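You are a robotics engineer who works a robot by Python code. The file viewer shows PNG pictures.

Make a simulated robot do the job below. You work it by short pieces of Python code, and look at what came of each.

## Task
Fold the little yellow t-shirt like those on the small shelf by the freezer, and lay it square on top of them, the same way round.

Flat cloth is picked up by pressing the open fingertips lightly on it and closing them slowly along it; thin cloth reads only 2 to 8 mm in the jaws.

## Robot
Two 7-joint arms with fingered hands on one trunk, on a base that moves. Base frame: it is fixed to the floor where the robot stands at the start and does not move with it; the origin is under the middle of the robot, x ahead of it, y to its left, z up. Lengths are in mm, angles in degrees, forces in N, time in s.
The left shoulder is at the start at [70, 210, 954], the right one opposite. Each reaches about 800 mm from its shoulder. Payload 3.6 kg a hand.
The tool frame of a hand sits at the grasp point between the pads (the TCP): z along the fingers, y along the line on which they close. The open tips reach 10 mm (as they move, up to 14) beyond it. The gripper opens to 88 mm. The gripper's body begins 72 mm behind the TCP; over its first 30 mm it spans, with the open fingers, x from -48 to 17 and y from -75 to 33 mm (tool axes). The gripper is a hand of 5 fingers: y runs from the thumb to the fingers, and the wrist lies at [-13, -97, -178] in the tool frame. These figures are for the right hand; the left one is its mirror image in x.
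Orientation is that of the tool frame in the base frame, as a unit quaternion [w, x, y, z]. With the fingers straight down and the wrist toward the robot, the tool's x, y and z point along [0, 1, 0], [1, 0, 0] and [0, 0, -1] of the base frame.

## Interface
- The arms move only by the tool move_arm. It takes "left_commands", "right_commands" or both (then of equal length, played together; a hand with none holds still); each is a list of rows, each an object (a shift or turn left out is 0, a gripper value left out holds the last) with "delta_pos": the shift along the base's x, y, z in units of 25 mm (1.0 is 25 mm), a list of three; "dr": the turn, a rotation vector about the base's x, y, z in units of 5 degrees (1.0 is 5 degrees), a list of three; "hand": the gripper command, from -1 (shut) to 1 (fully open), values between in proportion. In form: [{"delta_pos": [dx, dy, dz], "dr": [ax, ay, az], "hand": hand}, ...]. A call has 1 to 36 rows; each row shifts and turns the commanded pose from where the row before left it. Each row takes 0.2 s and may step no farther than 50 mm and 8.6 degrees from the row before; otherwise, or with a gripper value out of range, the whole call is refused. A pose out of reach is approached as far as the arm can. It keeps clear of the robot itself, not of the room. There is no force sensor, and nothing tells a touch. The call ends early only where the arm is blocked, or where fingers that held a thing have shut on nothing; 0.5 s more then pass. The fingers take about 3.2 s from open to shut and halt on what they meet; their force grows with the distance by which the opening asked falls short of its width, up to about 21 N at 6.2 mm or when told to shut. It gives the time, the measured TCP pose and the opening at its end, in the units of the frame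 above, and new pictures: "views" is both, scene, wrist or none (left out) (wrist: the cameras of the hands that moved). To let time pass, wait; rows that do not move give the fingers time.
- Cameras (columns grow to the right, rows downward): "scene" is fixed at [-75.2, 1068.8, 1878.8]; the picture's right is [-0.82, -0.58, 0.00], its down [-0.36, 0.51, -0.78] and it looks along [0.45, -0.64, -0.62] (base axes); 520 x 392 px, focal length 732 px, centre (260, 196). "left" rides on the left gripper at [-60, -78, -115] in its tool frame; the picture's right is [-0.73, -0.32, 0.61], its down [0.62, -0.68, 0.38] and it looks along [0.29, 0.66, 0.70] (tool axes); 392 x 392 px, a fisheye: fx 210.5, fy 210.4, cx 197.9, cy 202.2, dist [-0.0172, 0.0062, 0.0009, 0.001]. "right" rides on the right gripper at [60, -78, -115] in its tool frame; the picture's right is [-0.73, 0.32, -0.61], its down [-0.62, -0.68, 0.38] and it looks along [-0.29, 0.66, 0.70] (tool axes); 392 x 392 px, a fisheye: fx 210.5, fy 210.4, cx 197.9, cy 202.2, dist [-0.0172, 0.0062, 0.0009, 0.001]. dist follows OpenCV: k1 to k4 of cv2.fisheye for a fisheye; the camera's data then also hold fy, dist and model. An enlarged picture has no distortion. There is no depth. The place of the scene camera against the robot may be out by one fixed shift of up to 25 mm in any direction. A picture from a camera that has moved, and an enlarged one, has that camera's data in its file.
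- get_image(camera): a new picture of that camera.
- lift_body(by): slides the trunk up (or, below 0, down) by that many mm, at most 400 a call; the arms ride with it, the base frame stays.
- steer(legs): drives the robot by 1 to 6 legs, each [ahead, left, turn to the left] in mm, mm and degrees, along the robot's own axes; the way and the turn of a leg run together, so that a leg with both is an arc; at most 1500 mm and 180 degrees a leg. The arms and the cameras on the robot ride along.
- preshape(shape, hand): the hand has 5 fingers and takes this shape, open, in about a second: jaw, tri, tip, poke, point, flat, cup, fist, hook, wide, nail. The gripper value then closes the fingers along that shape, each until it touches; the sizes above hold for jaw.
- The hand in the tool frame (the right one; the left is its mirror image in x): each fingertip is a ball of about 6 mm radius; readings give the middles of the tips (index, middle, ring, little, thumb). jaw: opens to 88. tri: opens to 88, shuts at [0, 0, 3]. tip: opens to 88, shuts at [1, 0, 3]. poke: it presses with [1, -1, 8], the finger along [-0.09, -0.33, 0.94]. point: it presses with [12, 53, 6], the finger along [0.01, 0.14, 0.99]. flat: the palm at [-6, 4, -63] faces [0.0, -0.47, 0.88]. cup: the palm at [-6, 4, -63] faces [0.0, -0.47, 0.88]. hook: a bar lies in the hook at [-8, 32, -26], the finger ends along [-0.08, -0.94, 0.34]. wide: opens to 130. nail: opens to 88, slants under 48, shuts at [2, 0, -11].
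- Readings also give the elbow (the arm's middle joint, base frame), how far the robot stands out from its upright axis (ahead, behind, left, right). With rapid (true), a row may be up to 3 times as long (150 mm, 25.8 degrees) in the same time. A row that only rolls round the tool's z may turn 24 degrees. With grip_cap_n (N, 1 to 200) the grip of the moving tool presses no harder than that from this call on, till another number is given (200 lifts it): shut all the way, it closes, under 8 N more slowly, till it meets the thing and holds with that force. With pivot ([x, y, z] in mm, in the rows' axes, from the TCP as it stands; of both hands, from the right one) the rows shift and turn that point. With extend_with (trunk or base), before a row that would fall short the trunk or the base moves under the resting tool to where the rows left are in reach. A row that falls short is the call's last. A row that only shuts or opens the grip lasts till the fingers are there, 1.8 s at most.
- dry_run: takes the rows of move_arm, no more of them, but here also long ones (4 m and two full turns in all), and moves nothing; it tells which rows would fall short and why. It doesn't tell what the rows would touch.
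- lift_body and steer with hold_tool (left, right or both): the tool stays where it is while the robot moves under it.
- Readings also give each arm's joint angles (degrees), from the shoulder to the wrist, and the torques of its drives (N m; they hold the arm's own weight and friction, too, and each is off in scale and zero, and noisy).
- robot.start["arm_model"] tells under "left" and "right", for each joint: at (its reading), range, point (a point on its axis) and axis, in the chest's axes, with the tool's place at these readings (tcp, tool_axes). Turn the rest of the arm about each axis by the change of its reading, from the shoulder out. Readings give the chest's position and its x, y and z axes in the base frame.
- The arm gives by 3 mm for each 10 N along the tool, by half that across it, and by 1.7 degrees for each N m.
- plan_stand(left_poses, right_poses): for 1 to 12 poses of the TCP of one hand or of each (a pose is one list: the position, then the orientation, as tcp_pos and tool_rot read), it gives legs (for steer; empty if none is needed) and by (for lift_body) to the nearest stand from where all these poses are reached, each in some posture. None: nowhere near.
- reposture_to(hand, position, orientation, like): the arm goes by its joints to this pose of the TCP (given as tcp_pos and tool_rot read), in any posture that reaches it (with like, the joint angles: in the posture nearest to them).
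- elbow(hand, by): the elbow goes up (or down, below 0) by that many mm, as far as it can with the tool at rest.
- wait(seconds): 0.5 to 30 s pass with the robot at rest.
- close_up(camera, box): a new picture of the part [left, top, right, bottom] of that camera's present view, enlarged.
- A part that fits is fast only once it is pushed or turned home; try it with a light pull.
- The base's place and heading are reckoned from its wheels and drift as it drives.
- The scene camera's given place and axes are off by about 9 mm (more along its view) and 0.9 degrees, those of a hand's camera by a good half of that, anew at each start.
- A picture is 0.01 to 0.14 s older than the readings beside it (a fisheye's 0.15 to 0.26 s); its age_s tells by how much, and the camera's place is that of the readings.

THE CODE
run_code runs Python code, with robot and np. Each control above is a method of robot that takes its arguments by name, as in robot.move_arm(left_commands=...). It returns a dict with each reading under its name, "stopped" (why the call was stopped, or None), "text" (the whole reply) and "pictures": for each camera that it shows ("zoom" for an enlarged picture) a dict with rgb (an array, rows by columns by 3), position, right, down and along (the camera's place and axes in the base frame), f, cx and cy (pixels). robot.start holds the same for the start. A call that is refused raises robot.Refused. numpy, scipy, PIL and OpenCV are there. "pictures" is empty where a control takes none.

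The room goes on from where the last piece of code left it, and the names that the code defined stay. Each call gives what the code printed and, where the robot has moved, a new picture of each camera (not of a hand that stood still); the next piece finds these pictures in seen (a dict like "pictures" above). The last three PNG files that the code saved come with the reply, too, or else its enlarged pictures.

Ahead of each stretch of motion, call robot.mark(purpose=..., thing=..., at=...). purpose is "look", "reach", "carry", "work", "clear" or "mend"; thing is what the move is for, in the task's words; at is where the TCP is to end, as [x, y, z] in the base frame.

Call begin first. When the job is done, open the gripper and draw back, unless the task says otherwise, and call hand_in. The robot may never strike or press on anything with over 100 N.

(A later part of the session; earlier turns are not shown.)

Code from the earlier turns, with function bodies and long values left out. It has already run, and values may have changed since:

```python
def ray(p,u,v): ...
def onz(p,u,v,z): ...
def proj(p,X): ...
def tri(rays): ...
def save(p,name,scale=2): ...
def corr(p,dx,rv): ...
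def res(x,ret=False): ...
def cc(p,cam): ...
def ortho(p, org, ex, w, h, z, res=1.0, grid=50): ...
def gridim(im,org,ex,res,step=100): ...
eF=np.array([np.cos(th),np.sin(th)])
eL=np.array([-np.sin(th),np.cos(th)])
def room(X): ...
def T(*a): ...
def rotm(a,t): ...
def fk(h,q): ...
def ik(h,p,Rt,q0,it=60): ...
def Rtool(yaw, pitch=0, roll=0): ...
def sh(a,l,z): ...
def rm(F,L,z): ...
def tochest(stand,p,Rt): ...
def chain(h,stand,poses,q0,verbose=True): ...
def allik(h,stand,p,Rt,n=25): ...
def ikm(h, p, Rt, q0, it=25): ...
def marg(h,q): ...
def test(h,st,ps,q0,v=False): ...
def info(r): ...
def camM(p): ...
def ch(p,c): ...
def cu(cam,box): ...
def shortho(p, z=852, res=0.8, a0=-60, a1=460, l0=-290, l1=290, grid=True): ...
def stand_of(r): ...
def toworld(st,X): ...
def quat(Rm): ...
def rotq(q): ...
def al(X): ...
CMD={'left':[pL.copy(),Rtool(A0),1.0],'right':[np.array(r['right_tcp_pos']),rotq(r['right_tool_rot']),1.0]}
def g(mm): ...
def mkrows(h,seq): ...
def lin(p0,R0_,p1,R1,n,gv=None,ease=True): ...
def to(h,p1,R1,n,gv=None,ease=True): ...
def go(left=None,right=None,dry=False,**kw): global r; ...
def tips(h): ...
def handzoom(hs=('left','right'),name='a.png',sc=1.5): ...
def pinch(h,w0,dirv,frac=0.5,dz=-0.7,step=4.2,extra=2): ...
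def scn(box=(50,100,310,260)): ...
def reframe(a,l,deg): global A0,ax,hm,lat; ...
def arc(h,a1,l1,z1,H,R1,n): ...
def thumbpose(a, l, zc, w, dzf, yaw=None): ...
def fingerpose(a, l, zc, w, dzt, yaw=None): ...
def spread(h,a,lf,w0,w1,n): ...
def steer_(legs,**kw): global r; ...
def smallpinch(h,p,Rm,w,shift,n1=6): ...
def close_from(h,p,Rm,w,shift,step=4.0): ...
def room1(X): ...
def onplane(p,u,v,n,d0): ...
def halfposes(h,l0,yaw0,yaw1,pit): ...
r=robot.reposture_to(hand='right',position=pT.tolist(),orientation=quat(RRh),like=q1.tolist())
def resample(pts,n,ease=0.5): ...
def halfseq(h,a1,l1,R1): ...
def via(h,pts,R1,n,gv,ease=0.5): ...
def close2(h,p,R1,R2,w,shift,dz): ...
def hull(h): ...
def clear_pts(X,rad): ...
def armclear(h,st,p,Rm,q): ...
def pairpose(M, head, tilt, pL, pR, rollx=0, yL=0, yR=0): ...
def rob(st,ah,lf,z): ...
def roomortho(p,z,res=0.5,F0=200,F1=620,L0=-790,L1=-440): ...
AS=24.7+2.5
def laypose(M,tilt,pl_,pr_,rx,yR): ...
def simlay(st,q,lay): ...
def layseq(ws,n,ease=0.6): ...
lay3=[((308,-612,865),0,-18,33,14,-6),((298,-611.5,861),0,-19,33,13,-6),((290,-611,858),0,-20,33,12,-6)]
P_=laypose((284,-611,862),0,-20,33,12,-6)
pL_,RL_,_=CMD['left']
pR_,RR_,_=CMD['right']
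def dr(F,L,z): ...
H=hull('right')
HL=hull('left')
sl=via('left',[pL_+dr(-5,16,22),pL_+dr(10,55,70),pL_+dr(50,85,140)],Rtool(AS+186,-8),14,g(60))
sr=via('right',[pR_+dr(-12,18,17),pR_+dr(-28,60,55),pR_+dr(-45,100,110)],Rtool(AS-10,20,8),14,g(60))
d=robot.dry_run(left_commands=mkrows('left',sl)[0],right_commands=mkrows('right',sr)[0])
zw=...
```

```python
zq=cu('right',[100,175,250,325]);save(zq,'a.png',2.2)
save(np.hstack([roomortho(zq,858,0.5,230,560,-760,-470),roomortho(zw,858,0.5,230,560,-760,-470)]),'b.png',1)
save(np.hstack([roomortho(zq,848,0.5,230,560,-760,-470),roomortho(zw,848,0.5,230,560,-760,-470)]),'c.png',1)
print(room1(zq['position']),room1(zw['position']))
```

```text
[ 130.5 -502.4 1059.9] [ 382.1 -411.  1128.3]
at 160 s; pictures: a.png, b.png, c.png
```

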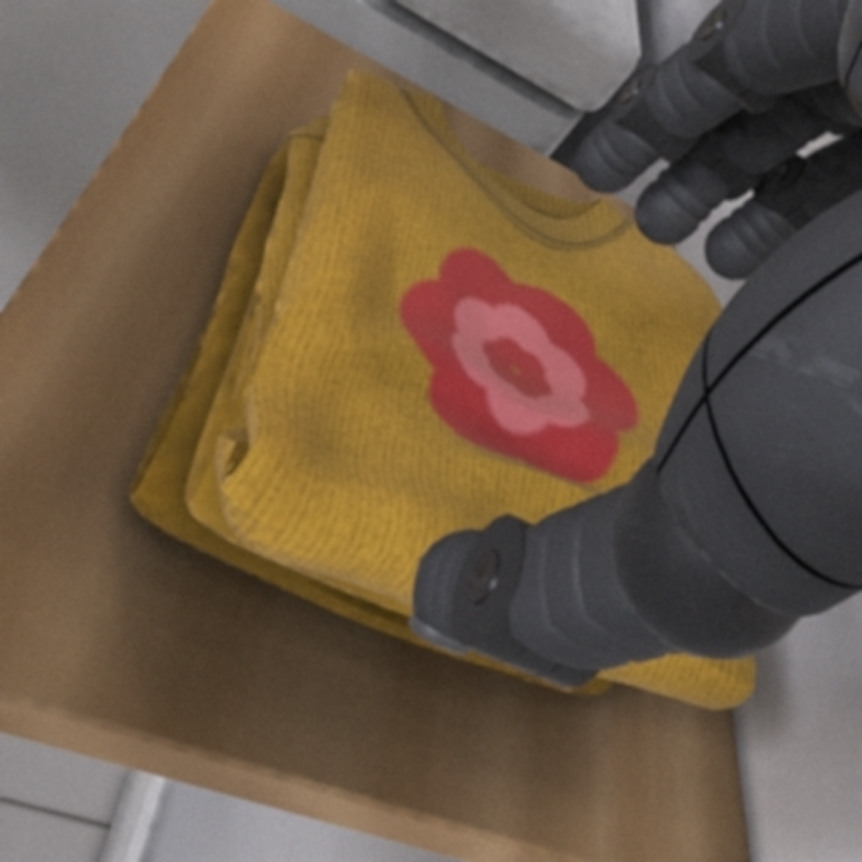

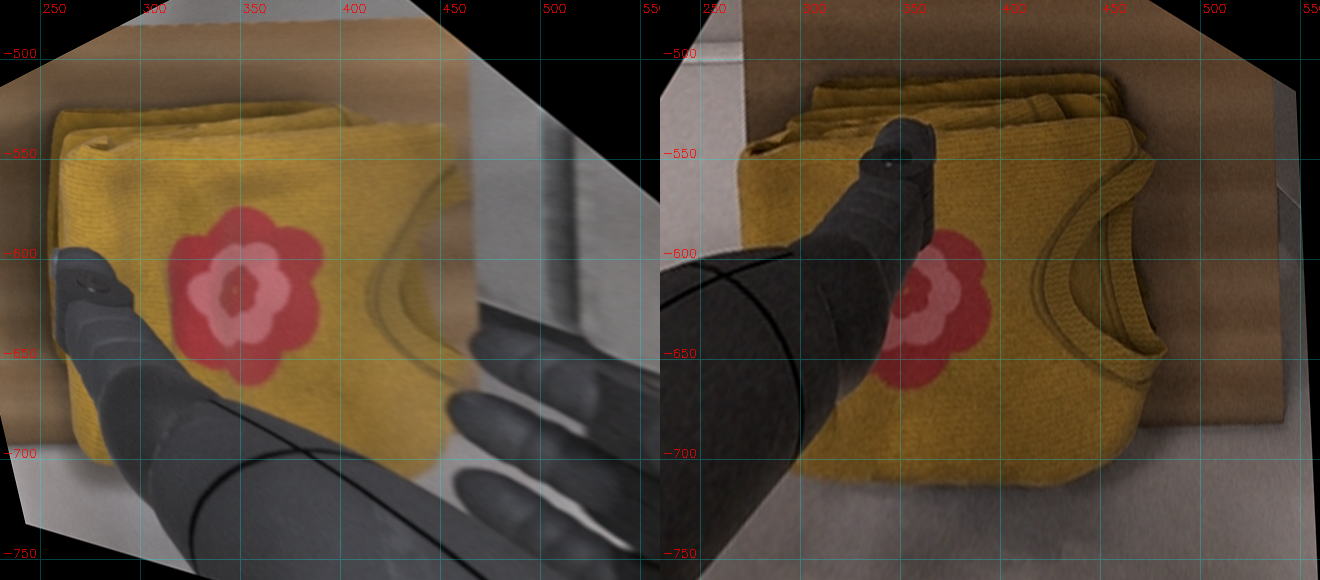

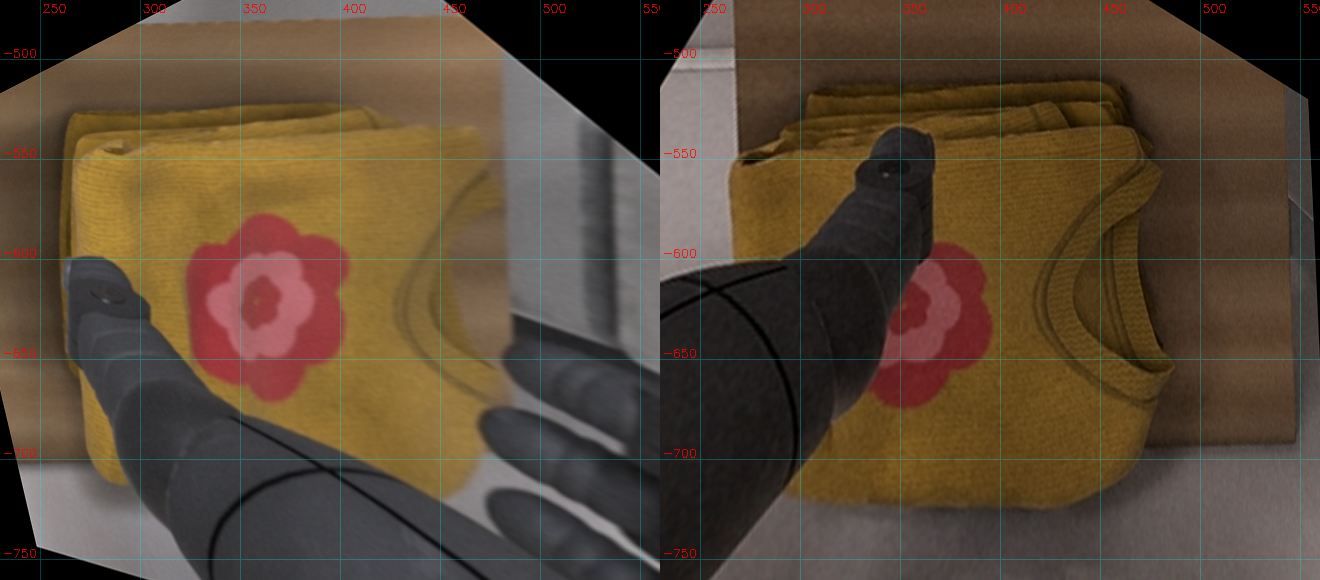

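Request:
hand_in()

```text
Handed in.
```

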